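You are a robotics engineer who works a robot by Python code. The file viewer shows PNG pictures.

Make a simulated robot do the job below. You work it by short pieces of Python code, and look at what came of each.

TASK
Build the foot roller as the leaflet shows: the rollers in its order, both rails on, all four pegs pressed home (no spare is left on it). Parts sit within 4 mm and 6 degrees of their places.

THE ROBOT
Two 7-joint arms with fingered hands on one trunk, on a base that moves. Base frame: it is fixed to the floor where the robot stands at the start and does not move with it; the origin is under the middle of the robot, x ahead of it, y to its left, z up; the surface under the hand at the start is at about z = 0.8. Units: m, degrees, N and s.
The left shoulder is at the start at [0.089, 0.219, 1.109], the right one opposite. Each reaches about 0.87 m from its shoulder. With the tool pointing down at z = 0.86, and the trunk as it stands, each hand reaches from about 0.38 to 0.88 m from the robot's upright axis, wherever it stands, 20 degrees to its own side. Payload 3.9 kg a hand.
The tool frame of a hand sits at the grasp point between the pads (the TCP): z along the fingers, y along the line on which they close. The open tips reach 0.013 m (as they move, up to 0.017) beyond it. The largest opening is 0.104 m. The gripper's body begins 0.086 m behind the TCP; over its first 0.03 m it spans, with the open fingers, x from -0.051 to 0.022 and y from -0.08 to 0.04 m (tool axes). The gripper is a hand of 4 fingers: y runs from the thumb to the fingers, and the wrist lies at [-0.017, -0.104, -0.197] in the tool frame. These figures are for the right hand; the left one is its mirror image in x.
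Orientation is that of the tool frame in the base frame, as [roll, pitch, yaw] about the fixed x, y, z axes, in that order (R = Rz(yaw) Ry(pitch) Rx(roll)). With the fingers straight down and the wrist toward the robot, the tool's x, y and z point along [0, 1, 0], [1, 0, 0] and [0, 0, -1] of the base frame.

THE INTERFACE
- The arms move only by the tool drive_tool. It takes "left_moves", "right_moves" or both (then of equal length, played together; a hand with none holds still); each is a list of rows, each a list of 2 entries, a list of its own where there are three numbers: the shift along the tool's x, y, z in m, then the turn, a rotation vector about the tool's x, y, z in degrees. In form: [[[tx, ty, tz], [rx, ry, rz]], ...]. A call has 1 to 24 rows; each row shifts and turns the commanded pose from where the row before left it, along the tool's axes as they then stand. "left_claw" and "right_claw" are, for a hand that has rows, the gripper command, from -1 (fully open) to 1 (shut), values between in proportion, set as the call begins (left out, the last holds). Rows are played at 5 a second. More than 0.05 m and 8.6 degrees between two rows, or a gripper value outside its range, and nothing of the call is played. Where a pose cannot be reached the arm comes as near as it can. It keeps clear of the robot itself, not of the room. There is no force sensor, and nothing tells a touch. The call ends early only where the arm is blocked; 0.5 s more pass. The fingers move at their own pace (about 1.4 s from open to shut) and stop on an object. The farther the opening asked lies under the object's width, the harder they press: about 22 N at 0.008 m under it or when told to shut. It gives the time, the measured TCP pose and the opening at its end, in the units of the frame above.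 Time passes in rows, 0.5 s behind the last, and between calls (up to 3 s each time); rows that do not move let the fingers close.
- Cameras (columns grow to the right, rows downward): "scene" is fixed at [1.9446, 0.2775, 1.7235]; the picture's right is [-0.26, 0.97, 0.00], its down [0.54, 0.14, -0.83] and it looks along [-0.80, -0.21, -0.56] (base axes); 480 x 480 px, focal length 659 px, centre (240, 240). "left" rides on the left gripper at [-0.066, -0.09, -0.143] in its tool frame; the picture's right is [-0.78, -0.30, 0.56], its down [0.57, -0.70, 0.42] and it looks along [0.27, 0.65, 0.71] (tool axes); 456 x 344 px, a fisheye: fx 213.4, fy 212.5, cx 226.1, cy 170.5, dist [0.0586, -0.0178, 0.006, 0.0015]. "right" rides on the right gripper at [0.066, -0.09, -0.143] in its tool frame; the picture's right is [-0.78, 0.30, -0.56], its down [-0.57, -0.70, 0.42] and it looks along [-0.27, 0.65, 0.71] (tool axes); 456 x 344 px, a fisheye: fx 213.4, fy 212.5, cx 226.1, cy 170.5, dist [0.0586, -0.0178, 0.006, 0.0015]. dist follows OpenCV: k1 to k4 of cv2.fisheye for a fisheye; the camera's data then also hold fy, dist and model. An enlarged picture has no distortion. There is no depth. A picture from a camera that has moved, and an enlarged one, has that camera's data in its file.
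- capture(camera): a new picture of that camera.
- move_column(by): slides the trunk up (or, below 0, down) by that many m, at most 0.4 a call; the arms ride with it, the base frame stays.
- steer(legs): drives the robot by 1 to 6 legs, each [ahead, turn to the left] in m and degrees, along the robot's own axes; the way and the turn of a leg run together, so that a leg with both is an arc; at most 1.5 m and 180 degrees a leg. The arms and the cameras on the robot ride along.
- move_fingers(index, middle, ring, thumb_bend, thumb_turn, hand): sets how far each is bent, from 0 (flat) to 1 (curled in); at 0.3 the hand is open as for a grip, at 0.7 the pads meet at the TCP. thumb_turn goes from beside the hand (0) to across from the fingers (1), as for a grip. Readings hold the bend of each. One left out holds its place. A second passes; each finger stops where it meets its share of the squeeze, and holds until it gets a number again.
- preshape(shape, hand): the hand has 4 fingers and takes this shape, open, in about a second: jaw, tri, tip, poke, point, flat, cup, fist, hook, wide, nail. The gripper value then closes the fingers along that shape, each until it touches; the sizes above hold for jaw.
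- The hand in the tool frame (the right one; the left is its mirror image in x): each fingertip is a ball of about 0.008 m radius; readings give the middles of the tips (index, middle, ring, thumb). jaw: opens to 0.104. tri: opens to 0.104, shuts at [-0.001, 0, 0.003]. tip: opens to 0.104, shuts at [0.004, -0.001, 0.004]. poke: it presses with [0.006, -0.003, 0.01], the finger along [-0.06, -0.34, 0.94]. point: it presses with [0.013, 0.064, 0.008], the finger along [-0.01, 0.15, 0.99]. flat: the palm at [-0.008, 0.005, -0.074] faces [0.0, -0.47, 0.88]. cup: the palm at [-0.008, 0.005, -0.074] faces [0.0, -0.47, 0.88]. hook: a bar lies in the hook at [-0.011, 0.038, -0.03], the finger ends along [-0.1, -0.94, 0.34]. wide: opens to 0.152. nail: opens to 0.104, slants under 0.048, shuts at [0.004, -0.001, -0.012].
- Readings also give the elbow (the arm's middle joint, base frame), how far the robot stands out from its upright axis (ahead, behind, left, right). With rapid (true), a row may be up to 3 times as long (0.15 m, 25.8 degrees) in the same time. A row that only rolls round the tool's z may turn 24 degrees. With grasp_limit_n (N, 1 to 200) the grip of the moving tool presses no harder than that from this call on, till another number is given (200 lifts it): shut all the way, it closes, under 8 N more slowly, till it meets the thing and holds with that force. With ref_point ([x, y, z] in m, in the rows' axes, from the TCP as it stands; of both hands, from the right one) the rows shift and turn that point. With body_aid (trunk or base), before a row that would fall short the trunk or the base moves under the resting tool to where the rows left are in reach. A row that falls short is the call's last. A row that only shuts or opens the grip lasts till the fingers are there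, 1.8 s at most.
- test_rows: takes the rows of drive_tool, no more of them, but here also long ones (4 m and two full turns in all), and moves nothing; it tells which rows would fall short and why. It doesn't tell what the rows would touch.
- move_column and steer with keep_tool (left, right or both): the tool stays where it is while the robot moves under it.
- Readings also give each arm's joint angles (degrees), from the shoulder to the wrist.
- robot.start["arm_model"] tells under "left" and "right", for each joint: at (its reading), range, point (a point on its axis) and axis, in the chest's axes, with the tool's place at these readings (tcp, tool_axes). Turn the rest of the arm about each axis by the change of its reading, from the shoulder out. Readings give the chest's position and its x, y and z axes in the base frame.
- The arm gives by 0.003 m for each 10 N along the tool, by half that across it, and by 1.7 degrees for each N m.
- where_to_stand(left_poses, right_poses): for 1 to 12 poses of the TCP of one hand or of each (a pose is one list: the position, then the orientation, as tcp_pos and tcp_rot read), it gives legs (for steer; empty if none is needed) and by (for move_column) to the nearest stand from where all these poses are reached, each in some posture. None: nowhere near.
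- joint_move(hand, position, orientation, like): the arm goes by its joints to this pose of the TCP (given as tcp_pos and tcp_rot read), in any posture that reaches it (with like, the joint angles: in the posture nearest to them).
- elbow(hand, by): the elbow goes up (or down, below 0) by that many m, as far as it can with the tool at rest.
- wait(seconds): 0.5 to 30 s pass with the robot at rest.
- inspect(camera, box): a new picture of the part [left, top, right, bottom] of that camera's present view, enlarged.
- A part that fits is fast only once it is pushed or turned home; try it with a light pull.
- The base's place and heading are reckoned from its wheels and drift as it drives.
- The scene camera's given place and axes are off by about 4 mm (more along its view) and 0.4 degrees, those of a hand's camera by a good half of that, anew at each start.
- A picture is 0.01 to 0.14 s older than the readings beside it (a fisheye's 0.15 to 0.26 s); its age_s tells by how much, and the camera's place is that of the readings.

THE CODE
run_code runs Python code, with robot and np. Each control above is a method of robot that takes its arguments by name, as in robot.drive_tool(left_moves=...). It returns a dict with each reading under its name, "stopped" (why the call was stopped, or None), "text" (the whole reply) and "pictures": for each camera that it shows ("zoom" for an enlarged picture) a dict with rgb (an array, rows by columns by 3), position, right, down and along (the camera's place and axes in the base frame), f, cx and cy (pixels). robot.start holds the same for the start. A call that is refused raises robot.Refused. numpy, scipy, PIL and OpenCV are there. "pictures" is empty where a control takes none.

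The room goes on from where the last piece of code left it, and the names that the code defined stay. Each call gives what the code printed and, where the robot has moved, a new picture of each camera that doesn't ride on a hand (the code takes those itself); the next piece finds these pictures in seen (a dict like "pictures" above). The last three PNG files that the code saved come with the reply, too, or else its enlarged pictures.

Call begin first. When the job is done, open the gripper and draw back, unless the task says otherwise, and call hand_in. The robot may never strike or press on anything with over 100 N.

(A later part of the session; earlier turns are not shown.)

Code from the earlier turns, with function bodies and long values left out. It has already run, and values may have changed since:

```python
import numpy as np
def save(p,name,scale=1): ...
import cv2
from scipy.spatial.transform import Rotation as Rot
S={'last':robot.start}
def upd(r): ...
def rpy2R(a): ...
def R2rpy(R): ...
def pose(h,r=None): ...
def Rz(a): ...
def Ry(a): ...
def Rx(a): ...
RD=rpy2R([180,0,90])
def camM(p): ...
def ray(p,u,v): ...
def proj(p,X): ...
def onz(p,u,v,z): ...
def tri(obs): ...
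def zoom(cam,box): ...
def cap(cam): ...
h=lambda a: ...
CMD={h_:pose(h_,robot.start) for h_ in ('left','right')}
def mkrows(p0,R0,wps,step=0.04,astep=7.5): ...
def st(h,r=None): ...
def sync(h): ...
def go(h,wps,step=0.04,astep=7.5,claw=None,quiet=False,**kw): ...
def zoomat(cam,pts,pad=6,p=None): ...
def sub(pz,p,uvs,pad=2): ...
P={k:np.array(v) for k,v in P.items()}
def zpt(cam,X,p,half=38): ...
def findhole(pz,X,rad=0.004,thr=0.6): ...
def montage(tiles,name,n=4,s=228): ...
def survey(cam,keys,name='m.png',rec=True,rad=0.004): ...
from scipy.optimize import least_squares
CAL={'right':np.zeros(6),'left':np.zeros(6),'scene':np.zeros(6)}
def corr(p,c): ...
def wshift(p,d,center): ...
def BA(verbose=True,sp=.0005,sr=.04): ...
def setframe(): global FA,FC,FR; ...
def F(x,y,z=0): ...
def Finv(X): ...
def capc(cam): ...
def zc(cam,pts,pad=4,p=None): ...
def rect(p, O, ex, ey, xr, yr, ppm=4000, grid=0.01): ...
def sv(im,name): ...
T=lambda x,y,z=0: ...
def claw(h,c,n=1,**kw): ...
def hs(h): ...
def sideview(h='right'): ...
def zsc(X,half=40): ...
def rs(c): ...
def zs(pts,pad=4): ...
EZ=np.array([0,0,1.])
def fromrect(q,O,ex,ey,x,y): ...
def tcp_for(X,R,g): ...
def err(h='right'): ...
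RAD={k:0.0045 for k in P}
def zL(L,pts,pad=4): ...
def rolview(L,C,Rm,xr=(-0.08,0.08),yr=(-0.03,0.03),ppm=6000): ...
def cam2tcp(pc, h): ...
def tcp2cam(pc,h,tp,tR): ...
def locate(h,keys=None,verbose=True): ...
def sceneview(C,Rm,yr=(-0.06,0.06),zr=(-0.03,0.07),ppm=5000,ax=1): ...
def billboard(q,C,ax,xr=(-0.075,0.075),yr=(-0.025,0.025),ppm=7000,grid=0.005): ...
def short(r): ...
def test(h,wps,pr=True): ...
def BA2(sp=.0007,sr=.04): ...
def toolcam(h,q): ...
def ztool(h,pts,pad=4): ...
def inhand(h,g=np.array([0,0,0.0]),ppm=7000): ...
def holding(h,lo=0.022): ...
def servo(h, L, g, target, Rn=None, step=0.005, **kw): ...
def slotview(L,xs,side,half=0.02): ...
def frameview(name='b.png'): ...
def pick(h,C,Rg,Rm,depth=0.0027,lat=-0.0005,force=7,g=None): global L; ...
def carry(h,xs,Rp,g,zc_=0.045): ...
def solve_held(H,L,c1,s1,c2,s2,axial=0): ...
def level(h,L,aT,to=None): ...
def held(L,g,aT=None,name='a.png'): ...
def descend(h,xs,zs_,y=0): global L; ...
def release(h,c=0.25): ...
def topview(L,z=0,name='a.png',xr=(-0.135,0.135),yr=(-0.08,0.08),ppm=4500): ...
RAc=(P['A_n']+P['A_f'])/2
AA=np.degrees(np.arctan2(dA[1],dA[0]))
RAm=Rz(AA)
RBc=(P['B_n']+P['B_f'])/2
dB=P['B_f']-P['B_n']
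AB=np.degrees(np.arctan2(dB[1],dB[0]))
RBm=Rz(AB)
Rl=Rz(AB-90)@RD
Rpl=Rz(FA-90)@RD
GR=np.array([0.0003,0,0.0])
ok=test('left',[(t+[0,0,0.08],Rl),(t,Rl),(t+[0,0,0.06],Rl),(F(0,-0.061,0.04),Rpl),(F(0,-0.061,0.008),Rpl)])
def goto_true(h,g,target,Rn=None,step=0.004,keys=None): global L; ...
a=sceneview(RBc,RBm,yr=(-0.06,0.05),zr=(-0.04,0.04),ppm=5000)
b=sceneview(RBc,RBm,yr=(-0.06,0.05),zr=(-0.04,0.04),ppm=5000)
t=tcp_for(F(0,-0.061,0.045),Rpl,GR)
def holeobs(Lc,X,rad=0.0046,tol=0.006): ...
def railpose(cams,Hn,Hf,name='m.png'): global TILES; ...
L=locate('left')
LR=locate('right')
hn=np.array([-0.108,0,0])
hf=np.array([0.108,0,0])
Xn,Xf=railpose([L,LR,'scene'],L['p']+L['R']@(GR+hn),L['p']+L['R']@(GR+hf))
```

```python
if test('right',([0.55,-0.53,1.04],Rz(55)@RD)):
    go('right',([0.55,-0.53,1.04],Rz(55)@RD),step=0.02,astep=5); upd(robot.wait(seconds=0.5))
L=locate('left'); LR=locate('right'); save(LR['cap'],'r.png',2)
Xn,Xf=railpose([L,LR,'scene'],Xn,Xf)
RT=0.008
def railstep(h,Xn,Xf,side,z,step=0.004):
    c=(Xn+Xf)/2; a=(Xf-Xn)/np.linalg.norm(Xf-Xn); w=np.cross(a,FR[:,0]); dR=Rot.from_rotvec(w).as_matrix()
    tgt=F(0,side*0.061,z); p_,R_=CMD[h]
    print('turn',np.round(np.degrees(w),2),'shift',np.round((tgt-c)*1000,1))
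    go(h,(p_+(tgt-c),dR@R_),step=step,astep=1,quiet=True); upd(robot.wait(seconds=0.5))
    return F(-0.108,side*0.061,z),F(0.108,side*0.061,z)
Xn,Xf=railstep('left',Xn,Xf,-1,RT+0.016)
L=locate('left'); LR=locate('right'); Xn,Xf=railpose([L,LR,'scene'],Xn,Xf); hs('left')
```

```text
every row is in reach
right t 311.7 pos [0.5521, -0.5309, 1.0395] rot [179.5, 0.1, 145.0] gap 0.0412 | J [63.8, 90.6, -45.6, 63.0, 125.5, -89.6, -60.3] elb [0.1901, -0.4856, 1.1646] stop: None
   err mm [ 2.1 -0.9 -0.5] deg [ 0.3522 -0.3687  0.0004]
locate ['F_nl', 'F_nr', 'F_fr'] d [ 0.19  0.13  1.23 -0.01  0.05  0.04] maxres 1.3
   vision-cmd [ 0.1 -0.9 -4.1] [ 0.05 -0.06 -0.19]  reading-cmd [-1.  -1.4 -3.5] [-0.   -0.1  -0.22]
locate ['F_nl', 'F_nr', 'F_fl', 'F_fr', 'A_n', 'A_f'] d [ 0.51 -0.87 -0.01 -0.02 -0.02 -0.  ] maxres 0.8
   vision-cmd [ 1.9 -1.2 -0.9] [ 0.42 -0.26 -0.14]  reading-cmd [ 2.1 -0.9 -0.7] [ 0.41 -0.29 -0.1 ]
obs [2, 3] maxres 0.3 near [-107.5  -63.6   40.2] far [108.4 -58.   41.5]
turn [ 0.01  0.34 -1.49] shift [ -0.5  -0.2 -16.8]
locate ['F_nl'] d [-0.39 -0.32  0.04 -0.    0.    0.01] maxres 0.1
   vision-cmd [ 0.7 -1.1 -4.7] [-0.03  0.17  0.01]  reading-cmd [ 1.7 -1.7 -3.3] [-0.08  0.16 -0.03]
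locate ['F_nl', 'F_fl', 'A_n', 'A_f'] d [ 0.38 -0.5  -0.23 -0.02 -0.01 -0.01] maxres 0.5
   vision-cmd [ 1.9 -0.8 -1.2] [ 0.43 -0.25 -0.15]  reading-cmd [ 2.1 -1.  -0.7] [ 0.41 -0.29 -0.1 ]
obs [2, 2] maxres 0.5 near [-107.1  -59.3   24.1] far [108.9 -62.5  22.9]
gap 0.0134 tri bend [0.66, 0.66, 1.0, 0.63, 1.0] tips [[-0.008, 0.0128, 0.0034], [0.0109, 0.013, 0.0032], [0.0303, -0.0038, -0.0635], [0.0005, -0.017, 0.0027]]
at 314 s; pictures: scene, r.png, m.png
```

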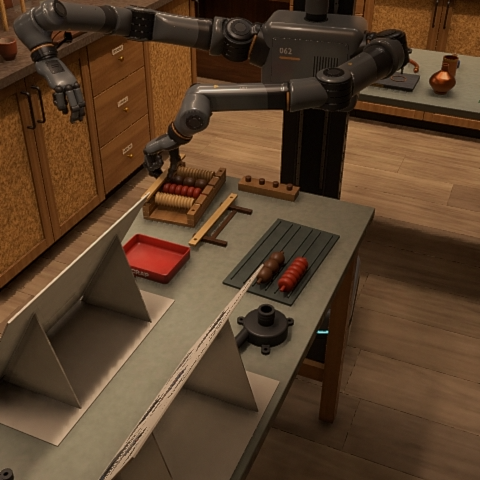

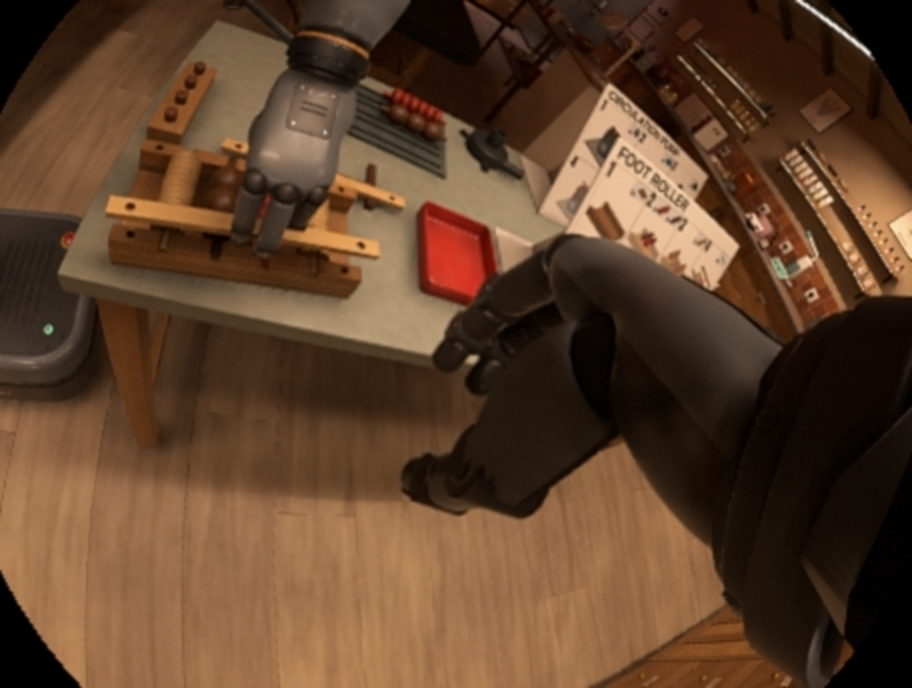

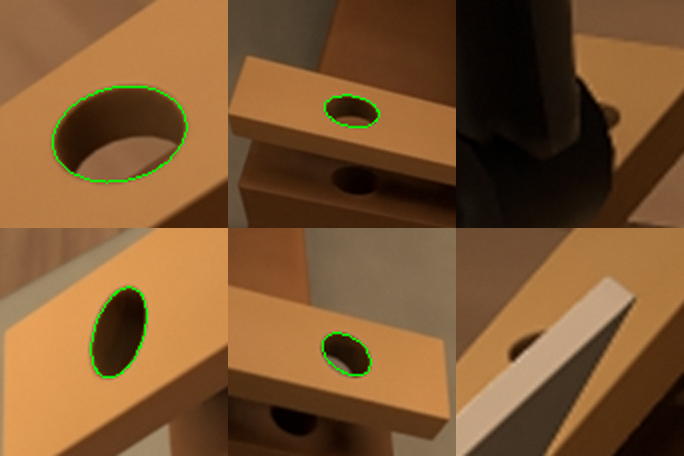

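```python
def railstep(h,Xn,Xf,side,z,step=0.003,dy=0.0,dx=0.0):
    c=(Xn+Xf)/2; a=(Xf-Xn)/np.linalg.norm(Xf-Xn); w=np.cross(a,FR[:,0]); dR=Rot.from_rotvec(w).as_matrix()
    y=side*(0.061+dy); tgt=F(dx,y,z); p_,R_=CMD[h]
    print('turn',np.round(np.degrees(w),2),'shift',np.round((tgt-c)*1000,1))
    go(h,(p_+(tgt-c),dR@R_),step=step,astep=1,quiet=True); upd(robot.wait(seconds=0.5))
    return F(dx-0.108,y,z),F(dx+0.108,y,z)
for z,dy in ((0.015,0.0007),(0.009,0.0007),(0.003,0.0003)):
    Xn,Xf=railstep('left',Xn,Xf,-1,RT+z,dy=dy)
    L=locate('left',verbose=False); LR=locate('right',verbose=False); Xn,Xf=railpose([L,LR,'scene'],Xn,Xf); hs('left')
def wallside(Lc,side,name='a.png',zr=(-0.02,0.025)):
    parts=[]
    for xr in ((-0.14,0),(0,0.14)):
        q=zL(Lc,[F(x,side*0.07,z) for x in xr for z in zr],pad=2); parts.append(rect(q,F(0,side*0.07,0),FR[:,0],EZ,xr,zr,ppm=5000))
    im=np.hstack(parts); sv(im,name); return im
wallside(LR,-1); frameview()
```

```text
turn [-0.01 -0.33  0.86] shift [-0.9 -0.8 -0.5]
obs [2, 2] maxres 1.0 near [-107.1  -61.1   22.8] far [108.9 -61.3  22.2]
gap 0.0134 tri bend [0.66, 0.66, 1.0, 0.63, 1.0] tips [[-0.008, 0.0128, 0.0034], [0.0109, 0.013, 0.0032], [0.0303, -0.0038, -0.0635], [0.0005, -0.017, 0.0027]] 
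turn [-0.01 -0.14  0.05] shift [-0.9 -0.5 -5.5]
obs [2, 2] maxres 0.5 near [-108.2  -61.7   18.1] far [107.7 -62.2  18.2]
gap 0.0134 tri bend [0.66, 0.66, 1.0, 0.63, 1.0] tips [[-0.008, 0.0128, 0.0034], [0.0109, 0.013, 0.0032], [0.0303, -0.0038, -0.0635], [0.0005, -0.017, 0.0027]] 
turn [0.   0.01 0.12] shift [ 0.3  0.6 -7.1]
obs [2, 3] maxres 1.3 near [-108.8  -62.9    8.7] far [107.1 -58.9  11.5]
gap 0.0129 tri bend [0.66, 0.66, 1.0, 0.64, 1.0] tips [[-0.0077, 0.014, 0.0037], [0.0109, 0.013, 0.0032], [0.0303, -0.0038, -0.0635], [-0.0006, -0.0173, 0.003]]
at 318 s; pictures: scene, m.png, a.png, b.png
```

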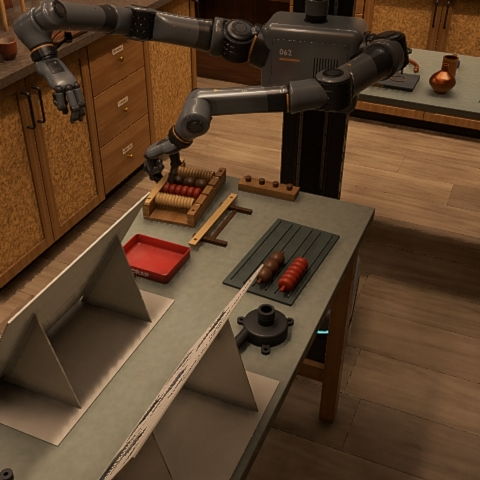

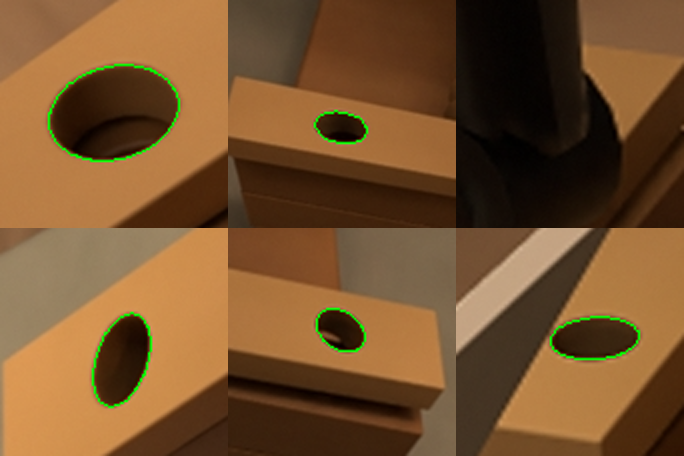

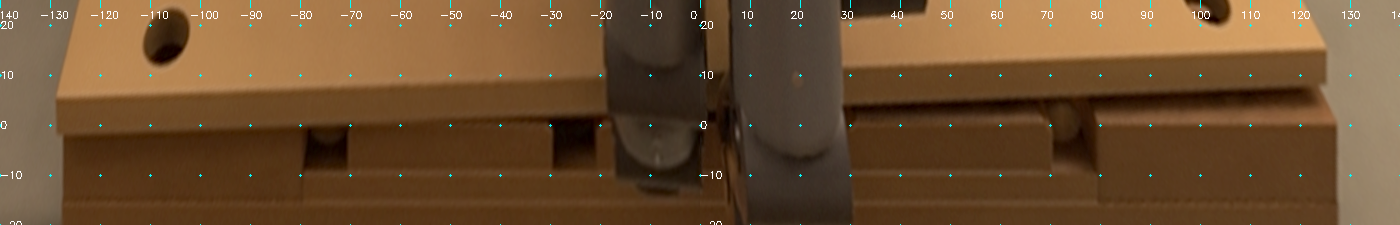

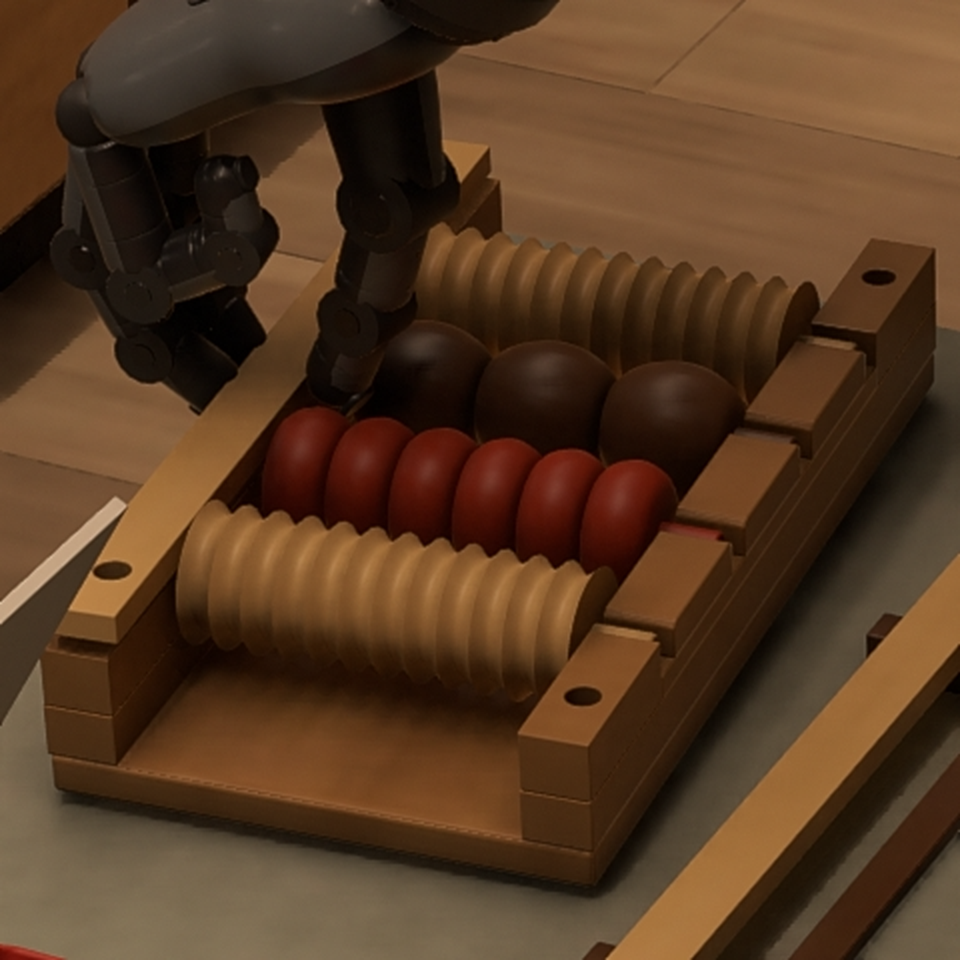

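```python
RT=0.007
Xn,Xf=railstep('left',Xn,Xf,-1,RT+0.002,dy=0.0002)
L=locate('left',verbose=False); LR=locate('right',verbose=False); Xn,Xf=railpose([L,LR,'scene'],Xn,Xf); hs('left')
_=wallside(LR,-1)
```

```text
turn [ 0.03  0.74 -1.07] shift [ 0.8 -0.3 -1.1]
obs [2, 2] maxres 0.3 near [-107.5  -61.3    9. ] far [108.5 -61.5   8.8]
gap 0.0124 tri bend [0.66, 0.66, 1.0, 0.64, 1.0] tips [[-0.0085, 0.0132, 0.0037], [0.0109, 0.013, 0.0032], [0.0303, -0.0038, -0.0635], [-0.0003, -0.0173, 0.0029]]
at 319 s; pictures: scene, m.png, a.png
```

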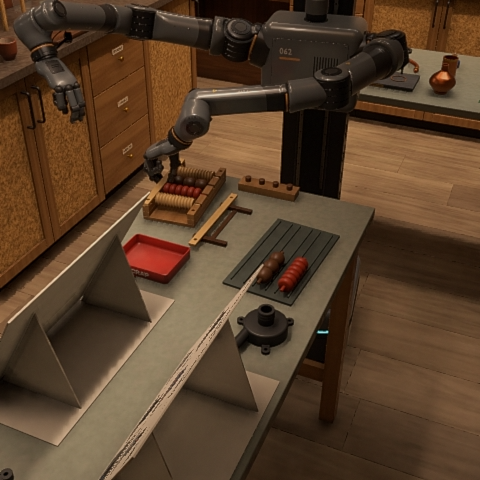

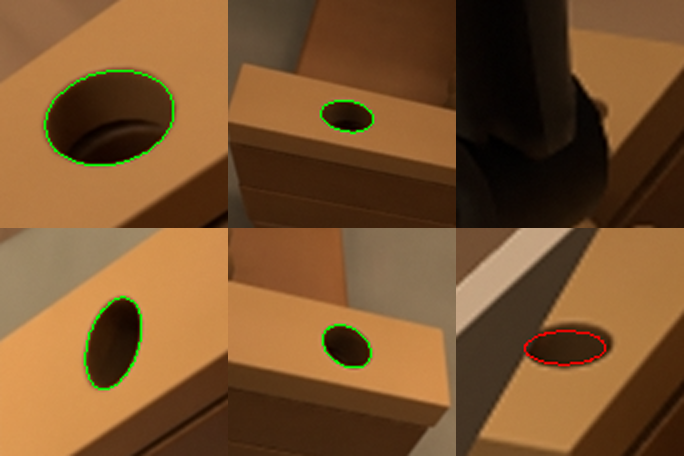

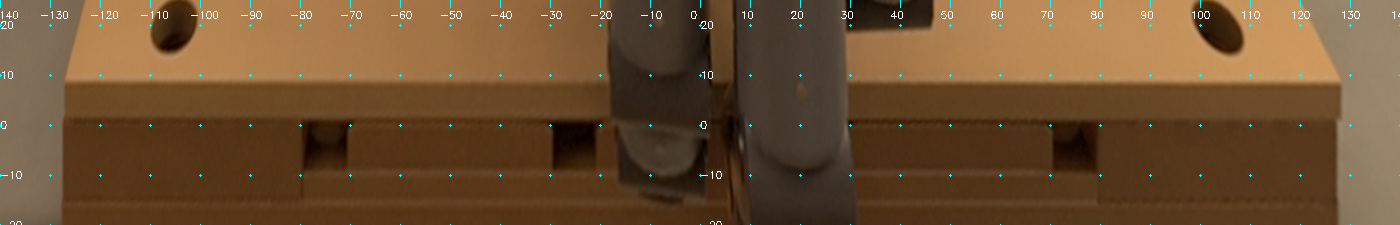

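```python
go('left',(CMD['left'][0]+FR@[-0.0003,0.0002,-0.003],None),step=0.001,quiet=True); upd(robot.wait(seconds=0.5))
L=locate('left',verbose=False); LR=locate('right',verbose=False); Xn,Xf=railpose([L,LR,'scene'],Xn-[0,0,0.002],Xf-[0,0,0.002]); hs('left')
if max(abs(Finv(Xn)[1]+0.061),abs(Finv(Xf)[1]+0.061))<0.0018 and Finv(Xn)[2]<0.0085:
    claw('left',0.48)
    go('left',(CMD['left'][0]+[0,0,0.02],None),step=0.004,quiet=True)
    go('left',(CMD['left'][0]+[0,0,0.05],None),step=0.02,quiet=True); upd(robot.wait(seconds=0.5))
    L=locate('left',verbose=False); LR=locate('right',verbose=False); Xn,Xf=railpose([L,LR,'scene'],Xn,Xf)
_=wallside(LR,-1); frameview()
```

```text
obs [2, 3] maxres 9.0 near [-107.9  -58.4    4.3] far [108.1 -59.1   5.3]
gap 0.0124 tri bend [0.66, 0.66, 1.0, 0.64, 1.0] tips [[-0.0085, 0.0132, 0.0037], [0.0109, 0.013, 0.0032], [0.0303, -0.0038, -0.0635], [-0.0003, -0.0173, 0.0029]]
at 321 s; pictures: scene, m.png, a.png, b.png
```

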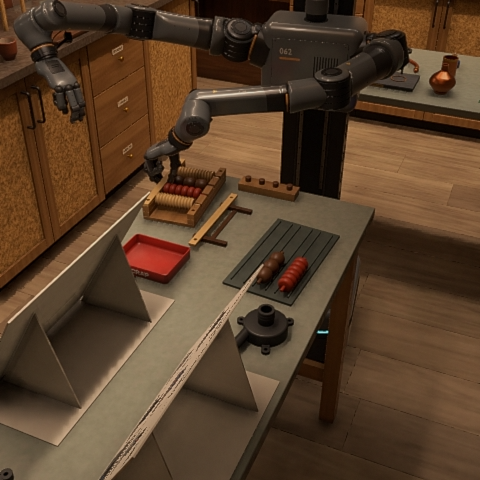

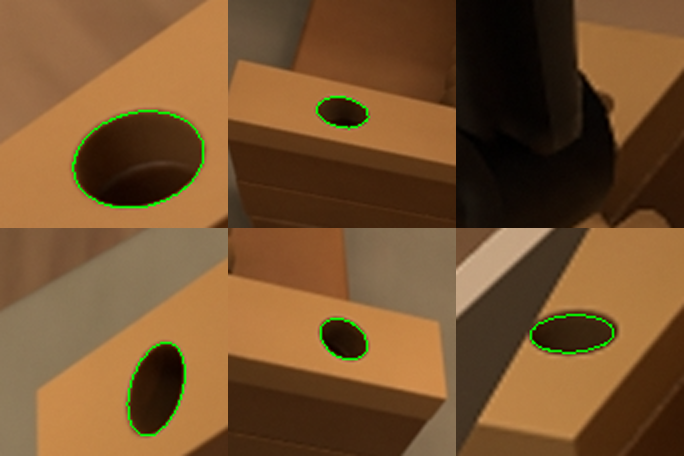

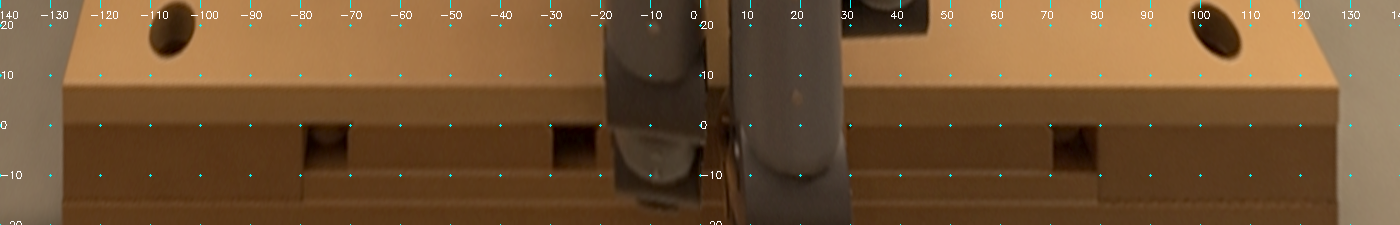

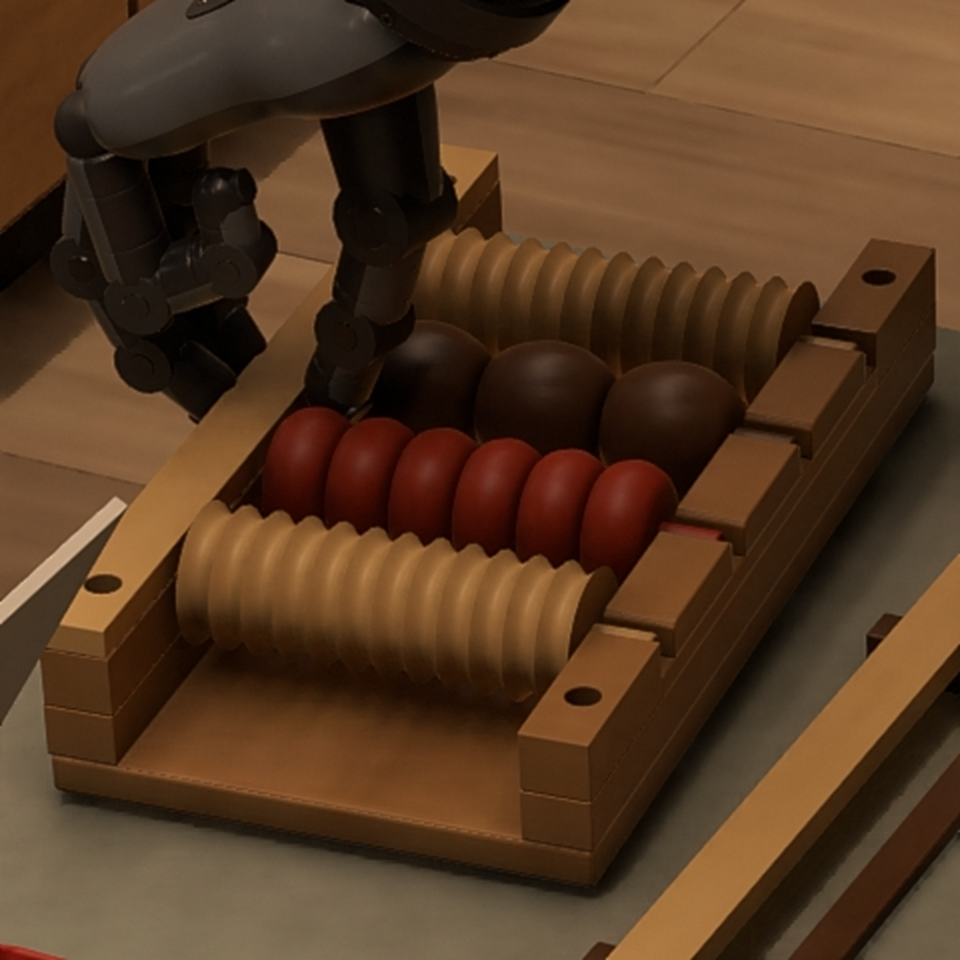

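```python
LM=['F_nl','F_fl','A_n','A_f']
L=locate('left'); LR=locate('right'); Xn,Xf=railpose([L,LR,'scene'],F(-0.108,-0.061,RT),F(0.108,-0.061,RT))
def endview(side,name='b.png'):
    q=zs([F(0.128,side*0.061+y,z) for y in (-0.02,0.02) for z in (-0.015,0.03)],pad=2)
    im=rect(q,F(0.128,side*0.061,0),FR[:,1],EZ,(-0.02,0.02),(-0.015,0.035),ppm=14000,grid=0.005); sv(im,name); return im
_=endview(-1)
```

```text
locate ['F_nl'] d [-0.04 -0.58 -0.11 -0.   -0.    0.01] maxres 0.1
   vision-cmd [ 0.7 -0.6 -3.6] [-0.11  0.04  0.02]  reading-cmd [ 0.3 -1.2 -1.9] [-0.09 -0.02 -0.09]
locate ['F_nl', 'F_fl', 'A_n', 'A_f'] d [ 0.34 -0.47 -0.28 -0.02 -0.01 -0.01] maxres 0.6
   vision-cmd [ 1.8 -0.7 -1.2] [ 0.42 -0.25 -0.15]  reading-cmd [ 2.  -0.9 -0.7] [ 0.41 -0.29 -0.1 ]
obs [2, 3] maxres 0.8 near [-108.   -60.8    7.6] far [108.  -61.3   7.6]
at 321 s; pictures: m.png, b.png
```

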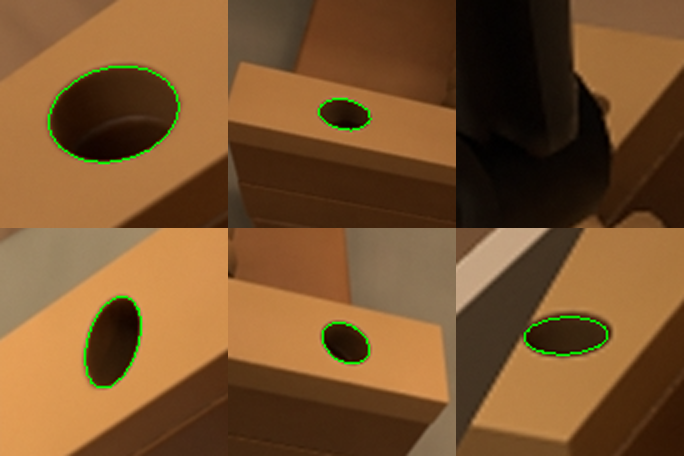

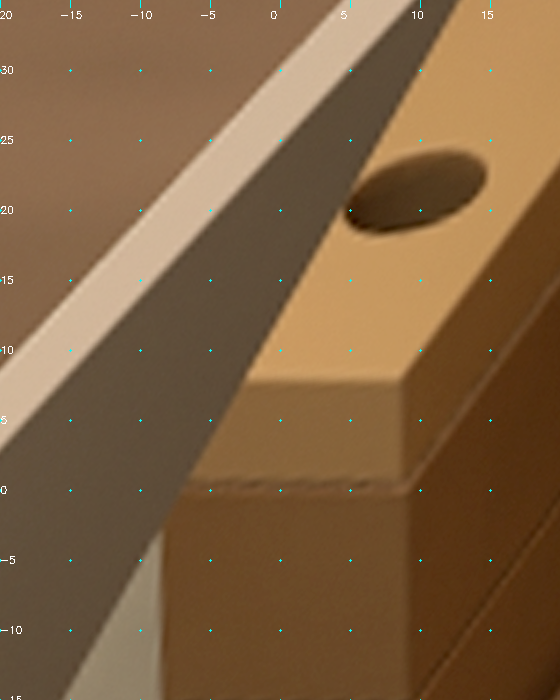

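```python
go('left',(CMD['left'][0]+[0,0,-0.0012],None),step=0.001,quiet=True)
claw('left',0.48)
go('left',(CMD['left'][0]+[0,0,0.02],None),step=0.004,quiet=True)
go('left',(CMD['left'][0]+[0,0,0.06],None),step=0.02,quiet=True); upd(robot.wait(seconds=0.5))
L=locate('left'); LR=locate('right'); Xn,Xf=railpose([L,LR,'scene'],Xn,Xf)
_=wallside(LR,-1); _=endview(-1)
```

```text
gap 0.0253 tri bend [0.6, 0.6, 0.96, 0.59, 1.0] tips [[-0.009, 0.0203, 0.0044], [0.0106, 0.0213, 0.0037], [0.0301, -0.0068, -0.0547], [-0.0002, -0.0233, 0.0029]] 
locate ['F_nl'] d [ 0.32 -1.07 -0.19 -0.01 -0.    0.  ] maxres 0.2
   vision-cmd [ 2.  -0.8 -6.4] [-0.04  0.09 -0.08]  reading-cmd [ 1.4 -1.3 -5.9] [-0.08  0.08 -0.09]
locate ['F_nl', 'F_fl', 'A_n', 'A_f'] d [ 0.51 -0.57 -0.25 -0.02 -0.02 -0.01] maxres 0.5
   vision-cmd [ 1.9 -0.7 -1.1] [ 0.43 -0.26 -0.15]  reading-cmd [ 2.1 -0.8 -0.6] [ 0.41 -0.29 -0.1 ]
obs [3, 3] maxres 0.8 near [-107.8  -61.1    8. ] far [108.2 -61.5   7.8]
at 326 s; pictures: scene, m.png, a.png, b.png
```

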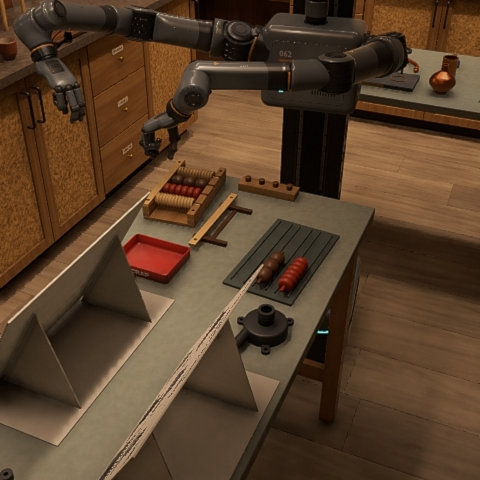

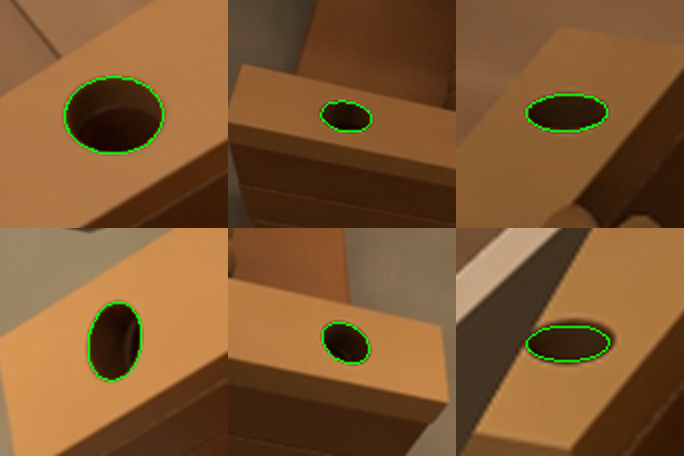

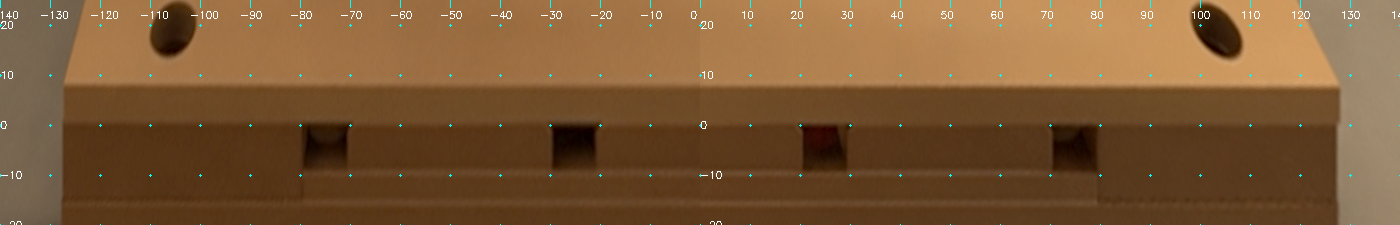

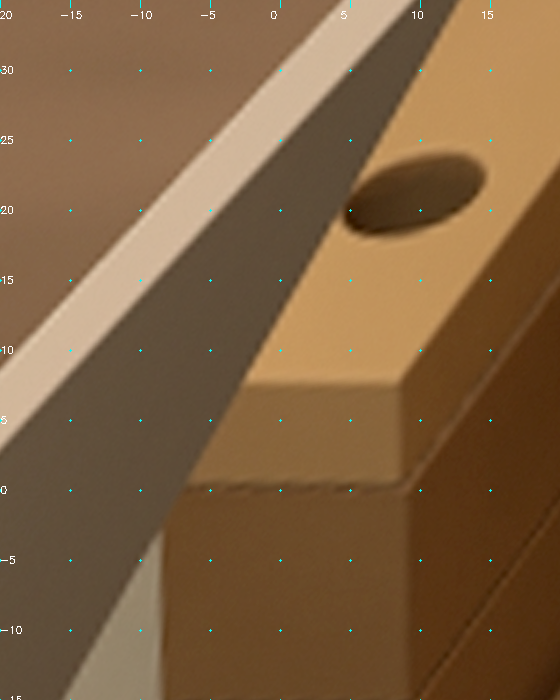

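```python
RT=0.0079
P['R_n']=Xn.copy(); P['R_f']=Xf.copy(); RAD['R_n']=RAD['R_f']=0.0046
for k in ('R_n','R_f'): P[k][2]=FC[2]+RT
LM=['F_nl','F_fl','A_n','A_f','R_n','R_f']
go('left',[([0.52,-0.2,1.0],Rz(-80)@RD),([0.56,0.06,1.05],Rz(-60)@RD)],step=0.03)
Rr=Rz(AA+90)@Ry(2)@RD; Rpr=Rz(FA+90)@Ry(2)@RD; GRr=np.array([-0.0003,-0.001,0.0])
t=tcp_for(RAc,Rr,GRr)
ok=test('right',[([0.55,-0.35,1.02],Rz(70)@RD),(t+[0,0,0.1],Rr),(t,Rr),(t+[0,0,0.07],Rr),(F(0,0.061,0.04),Rpr),(F(0,0.061,0.008),Rpr)])
if ok:
    go('right',[([0.55,-0.35,1.02],Rz(70)@RD),(t+[0,0,0.11],Rr),(t+[0,0.002,0.06],Rr)],step=0.03,claw=0.52); upd(robot.wait(seconds=0.5)); hs('right')
    L=locate('right'); print('to target',(t-L['p'])*1000); save(L['cap'],'r.png',2)
    LL=locate('left'); save(LL['cap'],'l.png',2)
```

```text
left t 329.4 pos [0.5626, 0.0601, 1.047] rot [179.9, -0.1, 29.7] gap 0.0244 | J [99.7, 71.0, -76.8, 110.1, 111.6, -55.6, 0.3] elb [0.2781, 0.4107, 1.2158] stop: None
   err mm [ 2.6  0.1 -3. ] deg [-0.037  -0.1365 -0.3001]
every row is in reach
right t 333.3 pos [0.5934, -0.1426, 0.881] rot [-177.9, 0.0, 172.0] gap 0.0233 | J [66.6, 63.6, -60.2, 96.3, 109.6, -63.8, -41.4] elb [0.2939, -0.4245, 1.0955] stop: None
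   err mm [ 1.9693 -1.3063  0.7729] deg [-0.099   0.0141  0.2627]
gap 0.0233 tri bend [0.6, 0.6, 0.95, 0.61, 1.0] tips [[0.0094, 0.0202, 0.0039], [-0.011, 0.0202, 0.0046], [-0.0293, -0.0073, -0.0542], [-0.0006, -0.0211, 0.0031]] 
locate ['F_fl', 'A_n', 'A_f'] d [ 0.55 -0.2  -0.19  0.01  0.01  0.03] maxres 0.9
   vision-cmd [ 1.5 -0.8  0.1] [-0.01 -0.12  0.2 ]  reading-cmd [ 2.2 -1.5  0.8] [-0.1   0.01  0.26]
to target [ -1.5144  -1.1789 -60.062 ]
locate ['F_nl', 'A_n', 'A_f', 'R_n', 'R_f'] d [ 0.14 -0.05  0.13  0.    0.01  0.02] maxres 0.9
   vision-cmd [ 2.8 -0.6 -3.7] [-0.05 -0.07 -0.33]  reading-cmd [ 3.4 -0.6 -1.6] [-0.04 -0.14 -0.5 ]
at 334 s; pictures: scene, r.png, l.png
```

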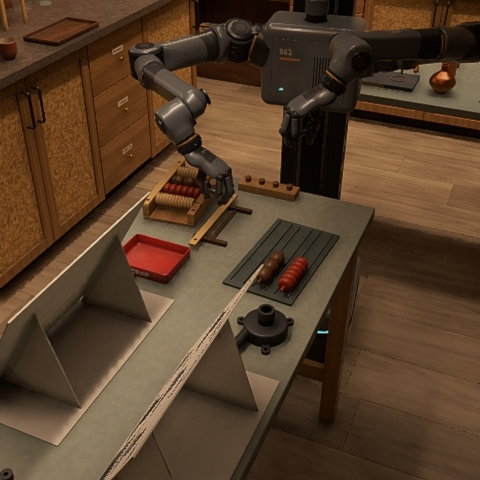

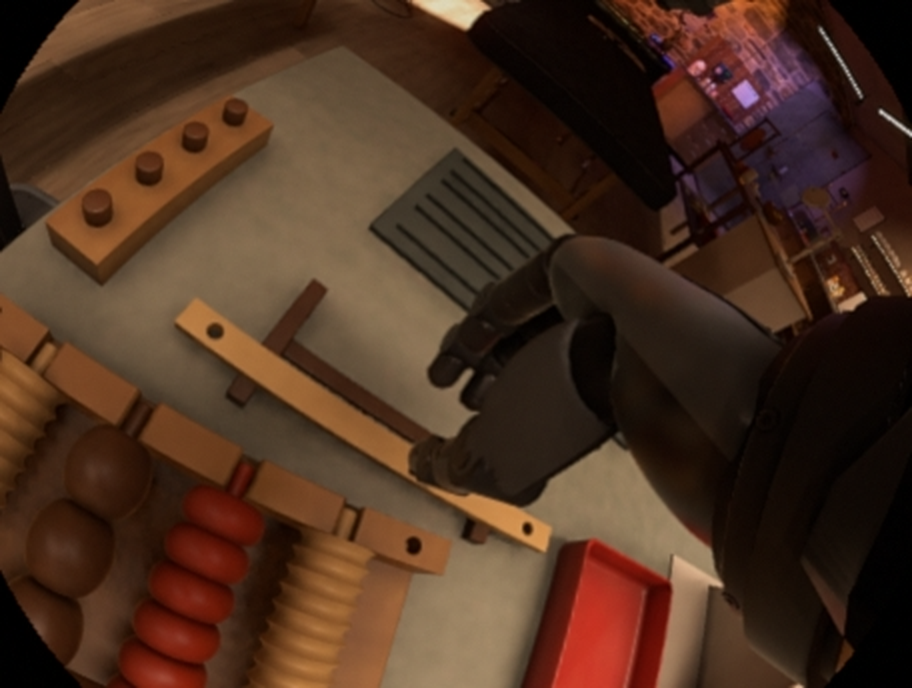

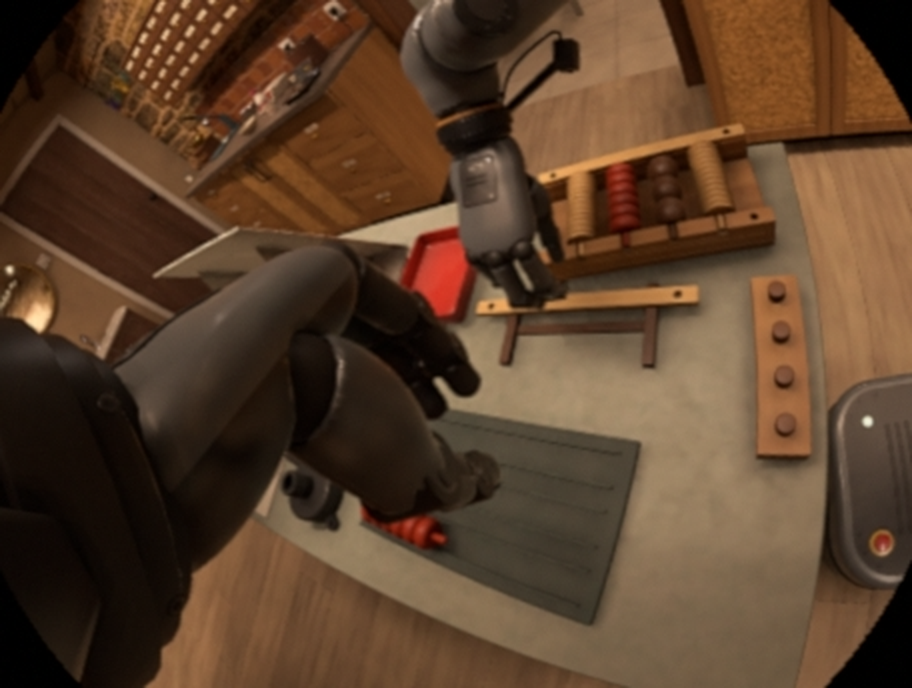

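```python
off=RAm@np.array([0,0.0012,0])
goto_true('right',GRr,RAc+off+[0,0,0.025],step=0.007)
goto_true('right',GRr,RAc+off+[0,0,0.009],step=0.004)
a=sceneview(RAc,RAm,yr=(-0.06,0.05),zr=(-0.04,0.05),ppm=5000)
goto_true('right',GRr,RAc+off,step=0.003)
b=sceneview(RAc,RAm,yr=(-0.06,0.05),zr=(-0.04,0.05),ppm=5000)
sv(np.hstack([a,b]),'a.png')
```

```text
3 left to go mm [ 0.2 -1.2 -1.5] gap 0.0233
3 left to go mm [-0.5  0.3  0.7] gap 0.0233
3 left to go mm [-0.4 -0.2  0.1] gap 0.0233
at 339 s; pictures: scene, a.png
```

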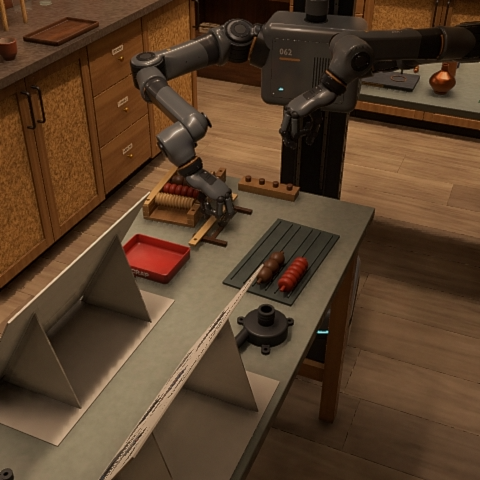

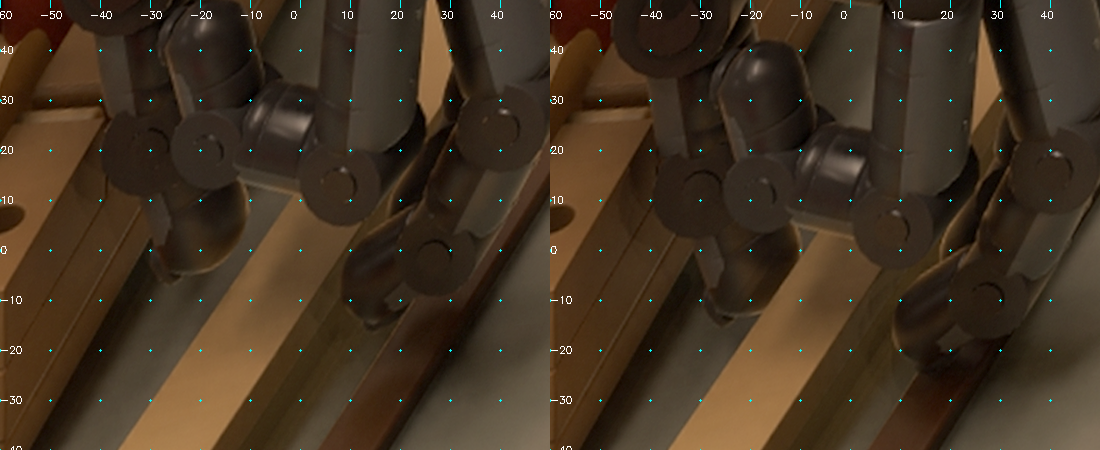

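```python
claw('right',1.0,grasp_limit_n=7); upd(robot.wait(seconds=0.7)); hs('right')
LM=['F_nl','F_fl','R_n','R_f']
go('right',(CMD['right'][0]+[0,0.001,0.010],None),step=0.0025,quiet=True); upd(robot.wait(seconds=1)); hs('right'); holding('right',0.009)
a=sceneview(RAc,RAm,yr=(-0.08,0.05),zr=(-0.11,0.05),ppm=4000); sv(a,'a.png')
go('right',([CMD['right'][0][0],CMD['right'][0][1]+0.002,0.889],None),step=0.008,quiet=True); hs('right'); holding('right',0.009)
t=tcp_for(F(0,0.061,0.044),Rpr,GRr)
go('right',(t,Rpr),step=0.012,astep=2); hs('right'); holding('right',0.009)
go('left',([0.56,0.04,1.03],Rz(-60)@RD),step=0.01,quiet=True)
upd(robot.wait(seconds=0.5))
L=locate('right'); LL=locate('left')
Xn,Xf=railpose([L,LL,'scene'],L['p']+L['R']@(GRr-hn),L['p']+L['R']@(GRr-hf))
frameview()
```

```text
gap 0.0126 tri bend [0.64, 0.64, 0.98, 0.65, 1.0] tips [[0.008, 0.0154, 0.0044], [-0.0112, 0.0142, 0.0038], [-0.0297, -0.0066, -0.0587], [-0.0005, -0.015, 0.003]] 
gap 0.0126 tri bend [0.64, 0.65, 1.0, 0.65, 1.0] tips [[0.008, 0.0154, 0.0044], [-0.0112, 0.0142, 0.0038], [-0.0302, -0.0057, -0.0642], [-0.0004, -0.0162, 0.003]] 
gap 0.0125 tri bend [0.65, 0.65, 1.0, 0.65, 1.0] tips [[0.0081, 0.0135, 0.0041], [-0.0112, 0.0142, 0.0038], [-0.0293, -0.004, -0.0637], [-0.0004, -0.0162, 0.003]] 
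gap 0.014 tri bend [0.65, 0.65, 1.0, 0.64, 1.0] tips [[0.0081, 0.0135, 0.0041], [-0.011, 0.0145, 0.0041], [-0.0293, -0.004, -0.0637], [-0.0004, -0.0162, 0.003]] 
right t 347.7 pos [0.5048, -0.1872, 0.8894] rot [-178.0, 0.1, 177.7] gap 0.014 | J [57.9, 80.9, -54.5, 115.3, 116.4, -62.9, -46.7] elb [0.2247, -0.4759, 1.1225] stop: None
   err mm [2.6869 1.393  1.1619] deg [-0.0042 -0.0999  0.1773]
gap 0.014 tri bend [0.65, 0.65, 1.0, 0.64, 1.0] tips [[0.0081, 0.0135, 0.0041], [-0.011, 0.0145, 0.0041], [-0.0293, -0.004, -0.0637], [-0.0004, -0.0162, 0.003]] 
locate ['F_nl', 'F_fl', 'R_n'] d [-0.18  0.75  0.2   0.02 -0.02 -0.02] maxres 1.1
   vision-cmd [2.2 0.9 0.7] [-0.11  0.02  0.11]  reading-cmd [2.9 1.7 0.8] [-0.2   0.01  0.18]
locate ['F_nl', 'F_fl', 'R_n'] d [ 1.29 -0.45  0.94 -0.01 -0.04 -0.  ] maxres 1.0
   vision-cmd [ 2.7 -1.6 -3.1] [ 0.07 -0.03 -0.37]  reading-cmd [ 2.1 -2.2 -2.6] [-0.04 -0.14 -0.5 ]
obs [2, 3] maxres 0.3 near [-105.8   60.3   45.7] far [110.1  64.   45.3]
at 349 s; pictures: scene, a.png, m.png, b.png
```

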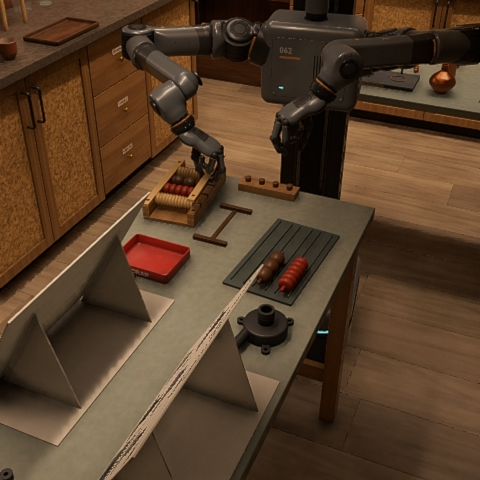

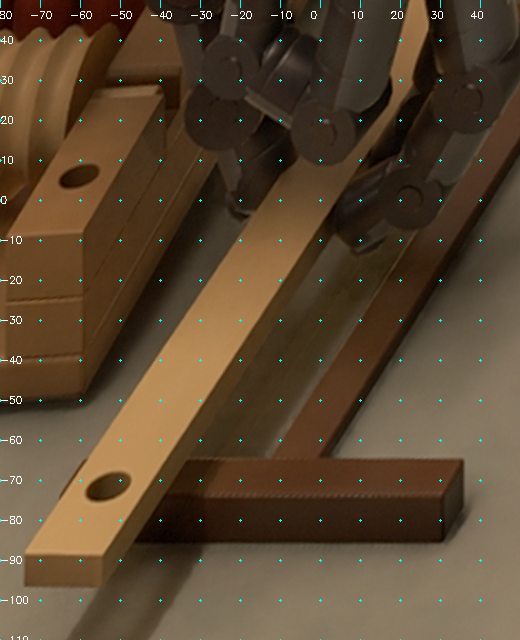

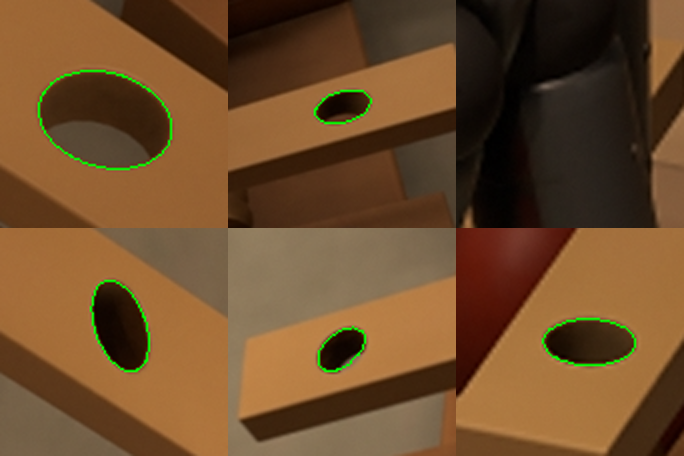

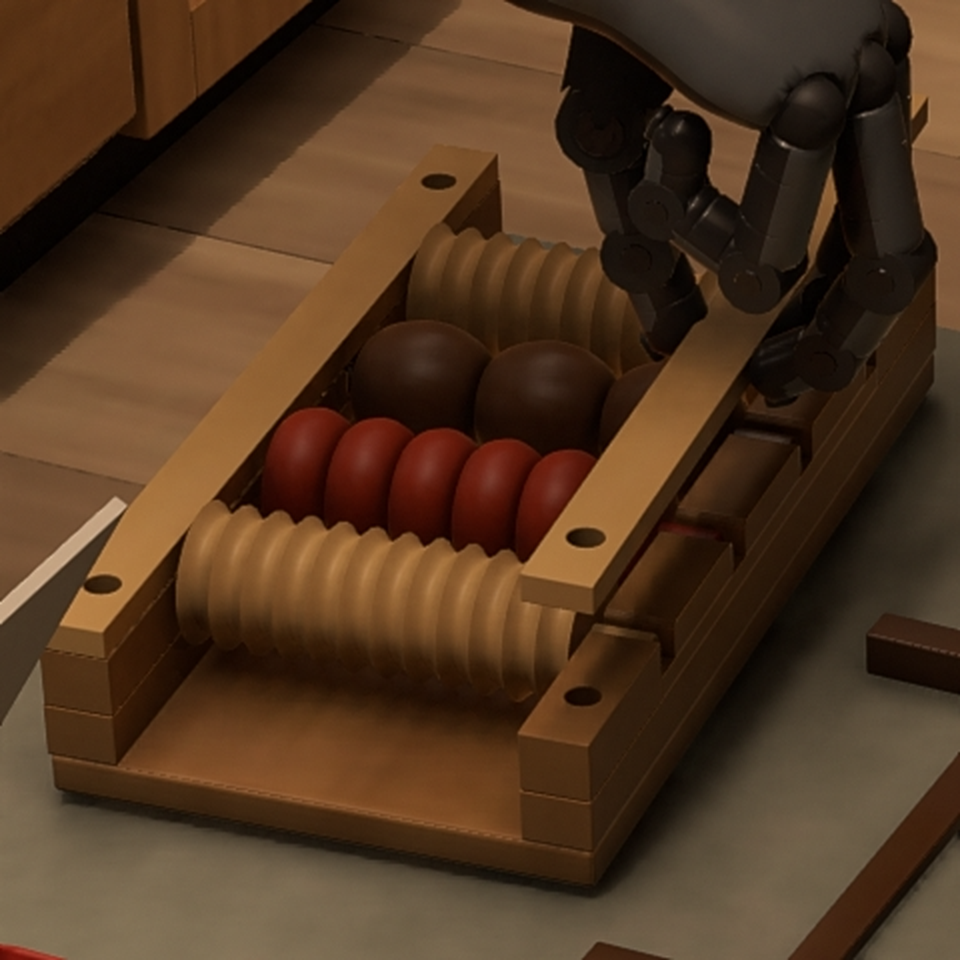

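```python
def meas2():
    global L,LL,Xn,Xf
    L=locate('right',['R_n','R_f'],verbose=False); LL=locate('left',keysL,verbose=False); print(L['n'],LL['n'],np.round(LL['d'][:3]*1000,1),end=' ')
    Xn,Xf=railpose([L,LL,'scene'],Xn,Xf)
keysL=['R_n','R_f','F_nl','F_fl']
for z,dy in ((0.016,0.0007),(0.015,0.0007),(0.009,0.0007),(0.004,0.0005),(0.002,0.0002)):
    if z<0.012: keysL=['R_n','R_f']
    Xn,Xf=railstep('right',Xn,Xf,1,RT+z,dy=dy); meas2()
hs('right')
_=wallside(LL,1); _=endview(1)
```

```text
turn [-0.01 -0.12 -0.99] shift [ -2.2  -0.4 -21.6]
1 3 [ 1.1 -0.6  0.6] obs [2, 3] maxres 0.9 near [-109.7   61.7   23.5] far [106.2  58.2  25.1]
turn [0.02 0.42 0.92] shift [ 1.8  1.6 -1.4]
1 2 [ 1.1 -0.3  0.6] obs [2, 3] maxres 0.8 near [-106.7   61.4   22.4] far [109.3  61.8  22.5]
turn [ 0.    0.03 -0.11] shift [-1.3  0.2 -5.5]
1 2 [ 1.  -0.3  0.6] obs [2, 3] maxres 0.5 near [-108.4   61.6   17.7] far [107.6  61.8  17.6]
turn [-0.   -0.02 -0.04] shift [ 0.4 -0.2 -5.7]
1 2 [ 1.  -0.3  0.6] obs [2, 3] maxres 0.8 near [-108.    61.4   11.9] far [108.   61.7  11.9]
turn [ 0.    0.   -0.09] shift [-0.  -0.3 -2. ]
1 2 [ 1.1 -0.3  0.6] obs [2, 3] maxres 1.8 near [-107.7   62.7   10.1] far [108.3  60.9   9.9]
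gap 0.0129 tri bend [0.65, 0.65, 1.0, 0.65, 1.0] tips [[0.0081, 0.0135, 0.0041], [-0.0106, 0.0148, 0.0037], [-0.0293, -0.004, -0.0637], [-0.0004, -0.0162, 0.003]]
at 356 s; pictures: scene, m.png, a.png, b.png
```

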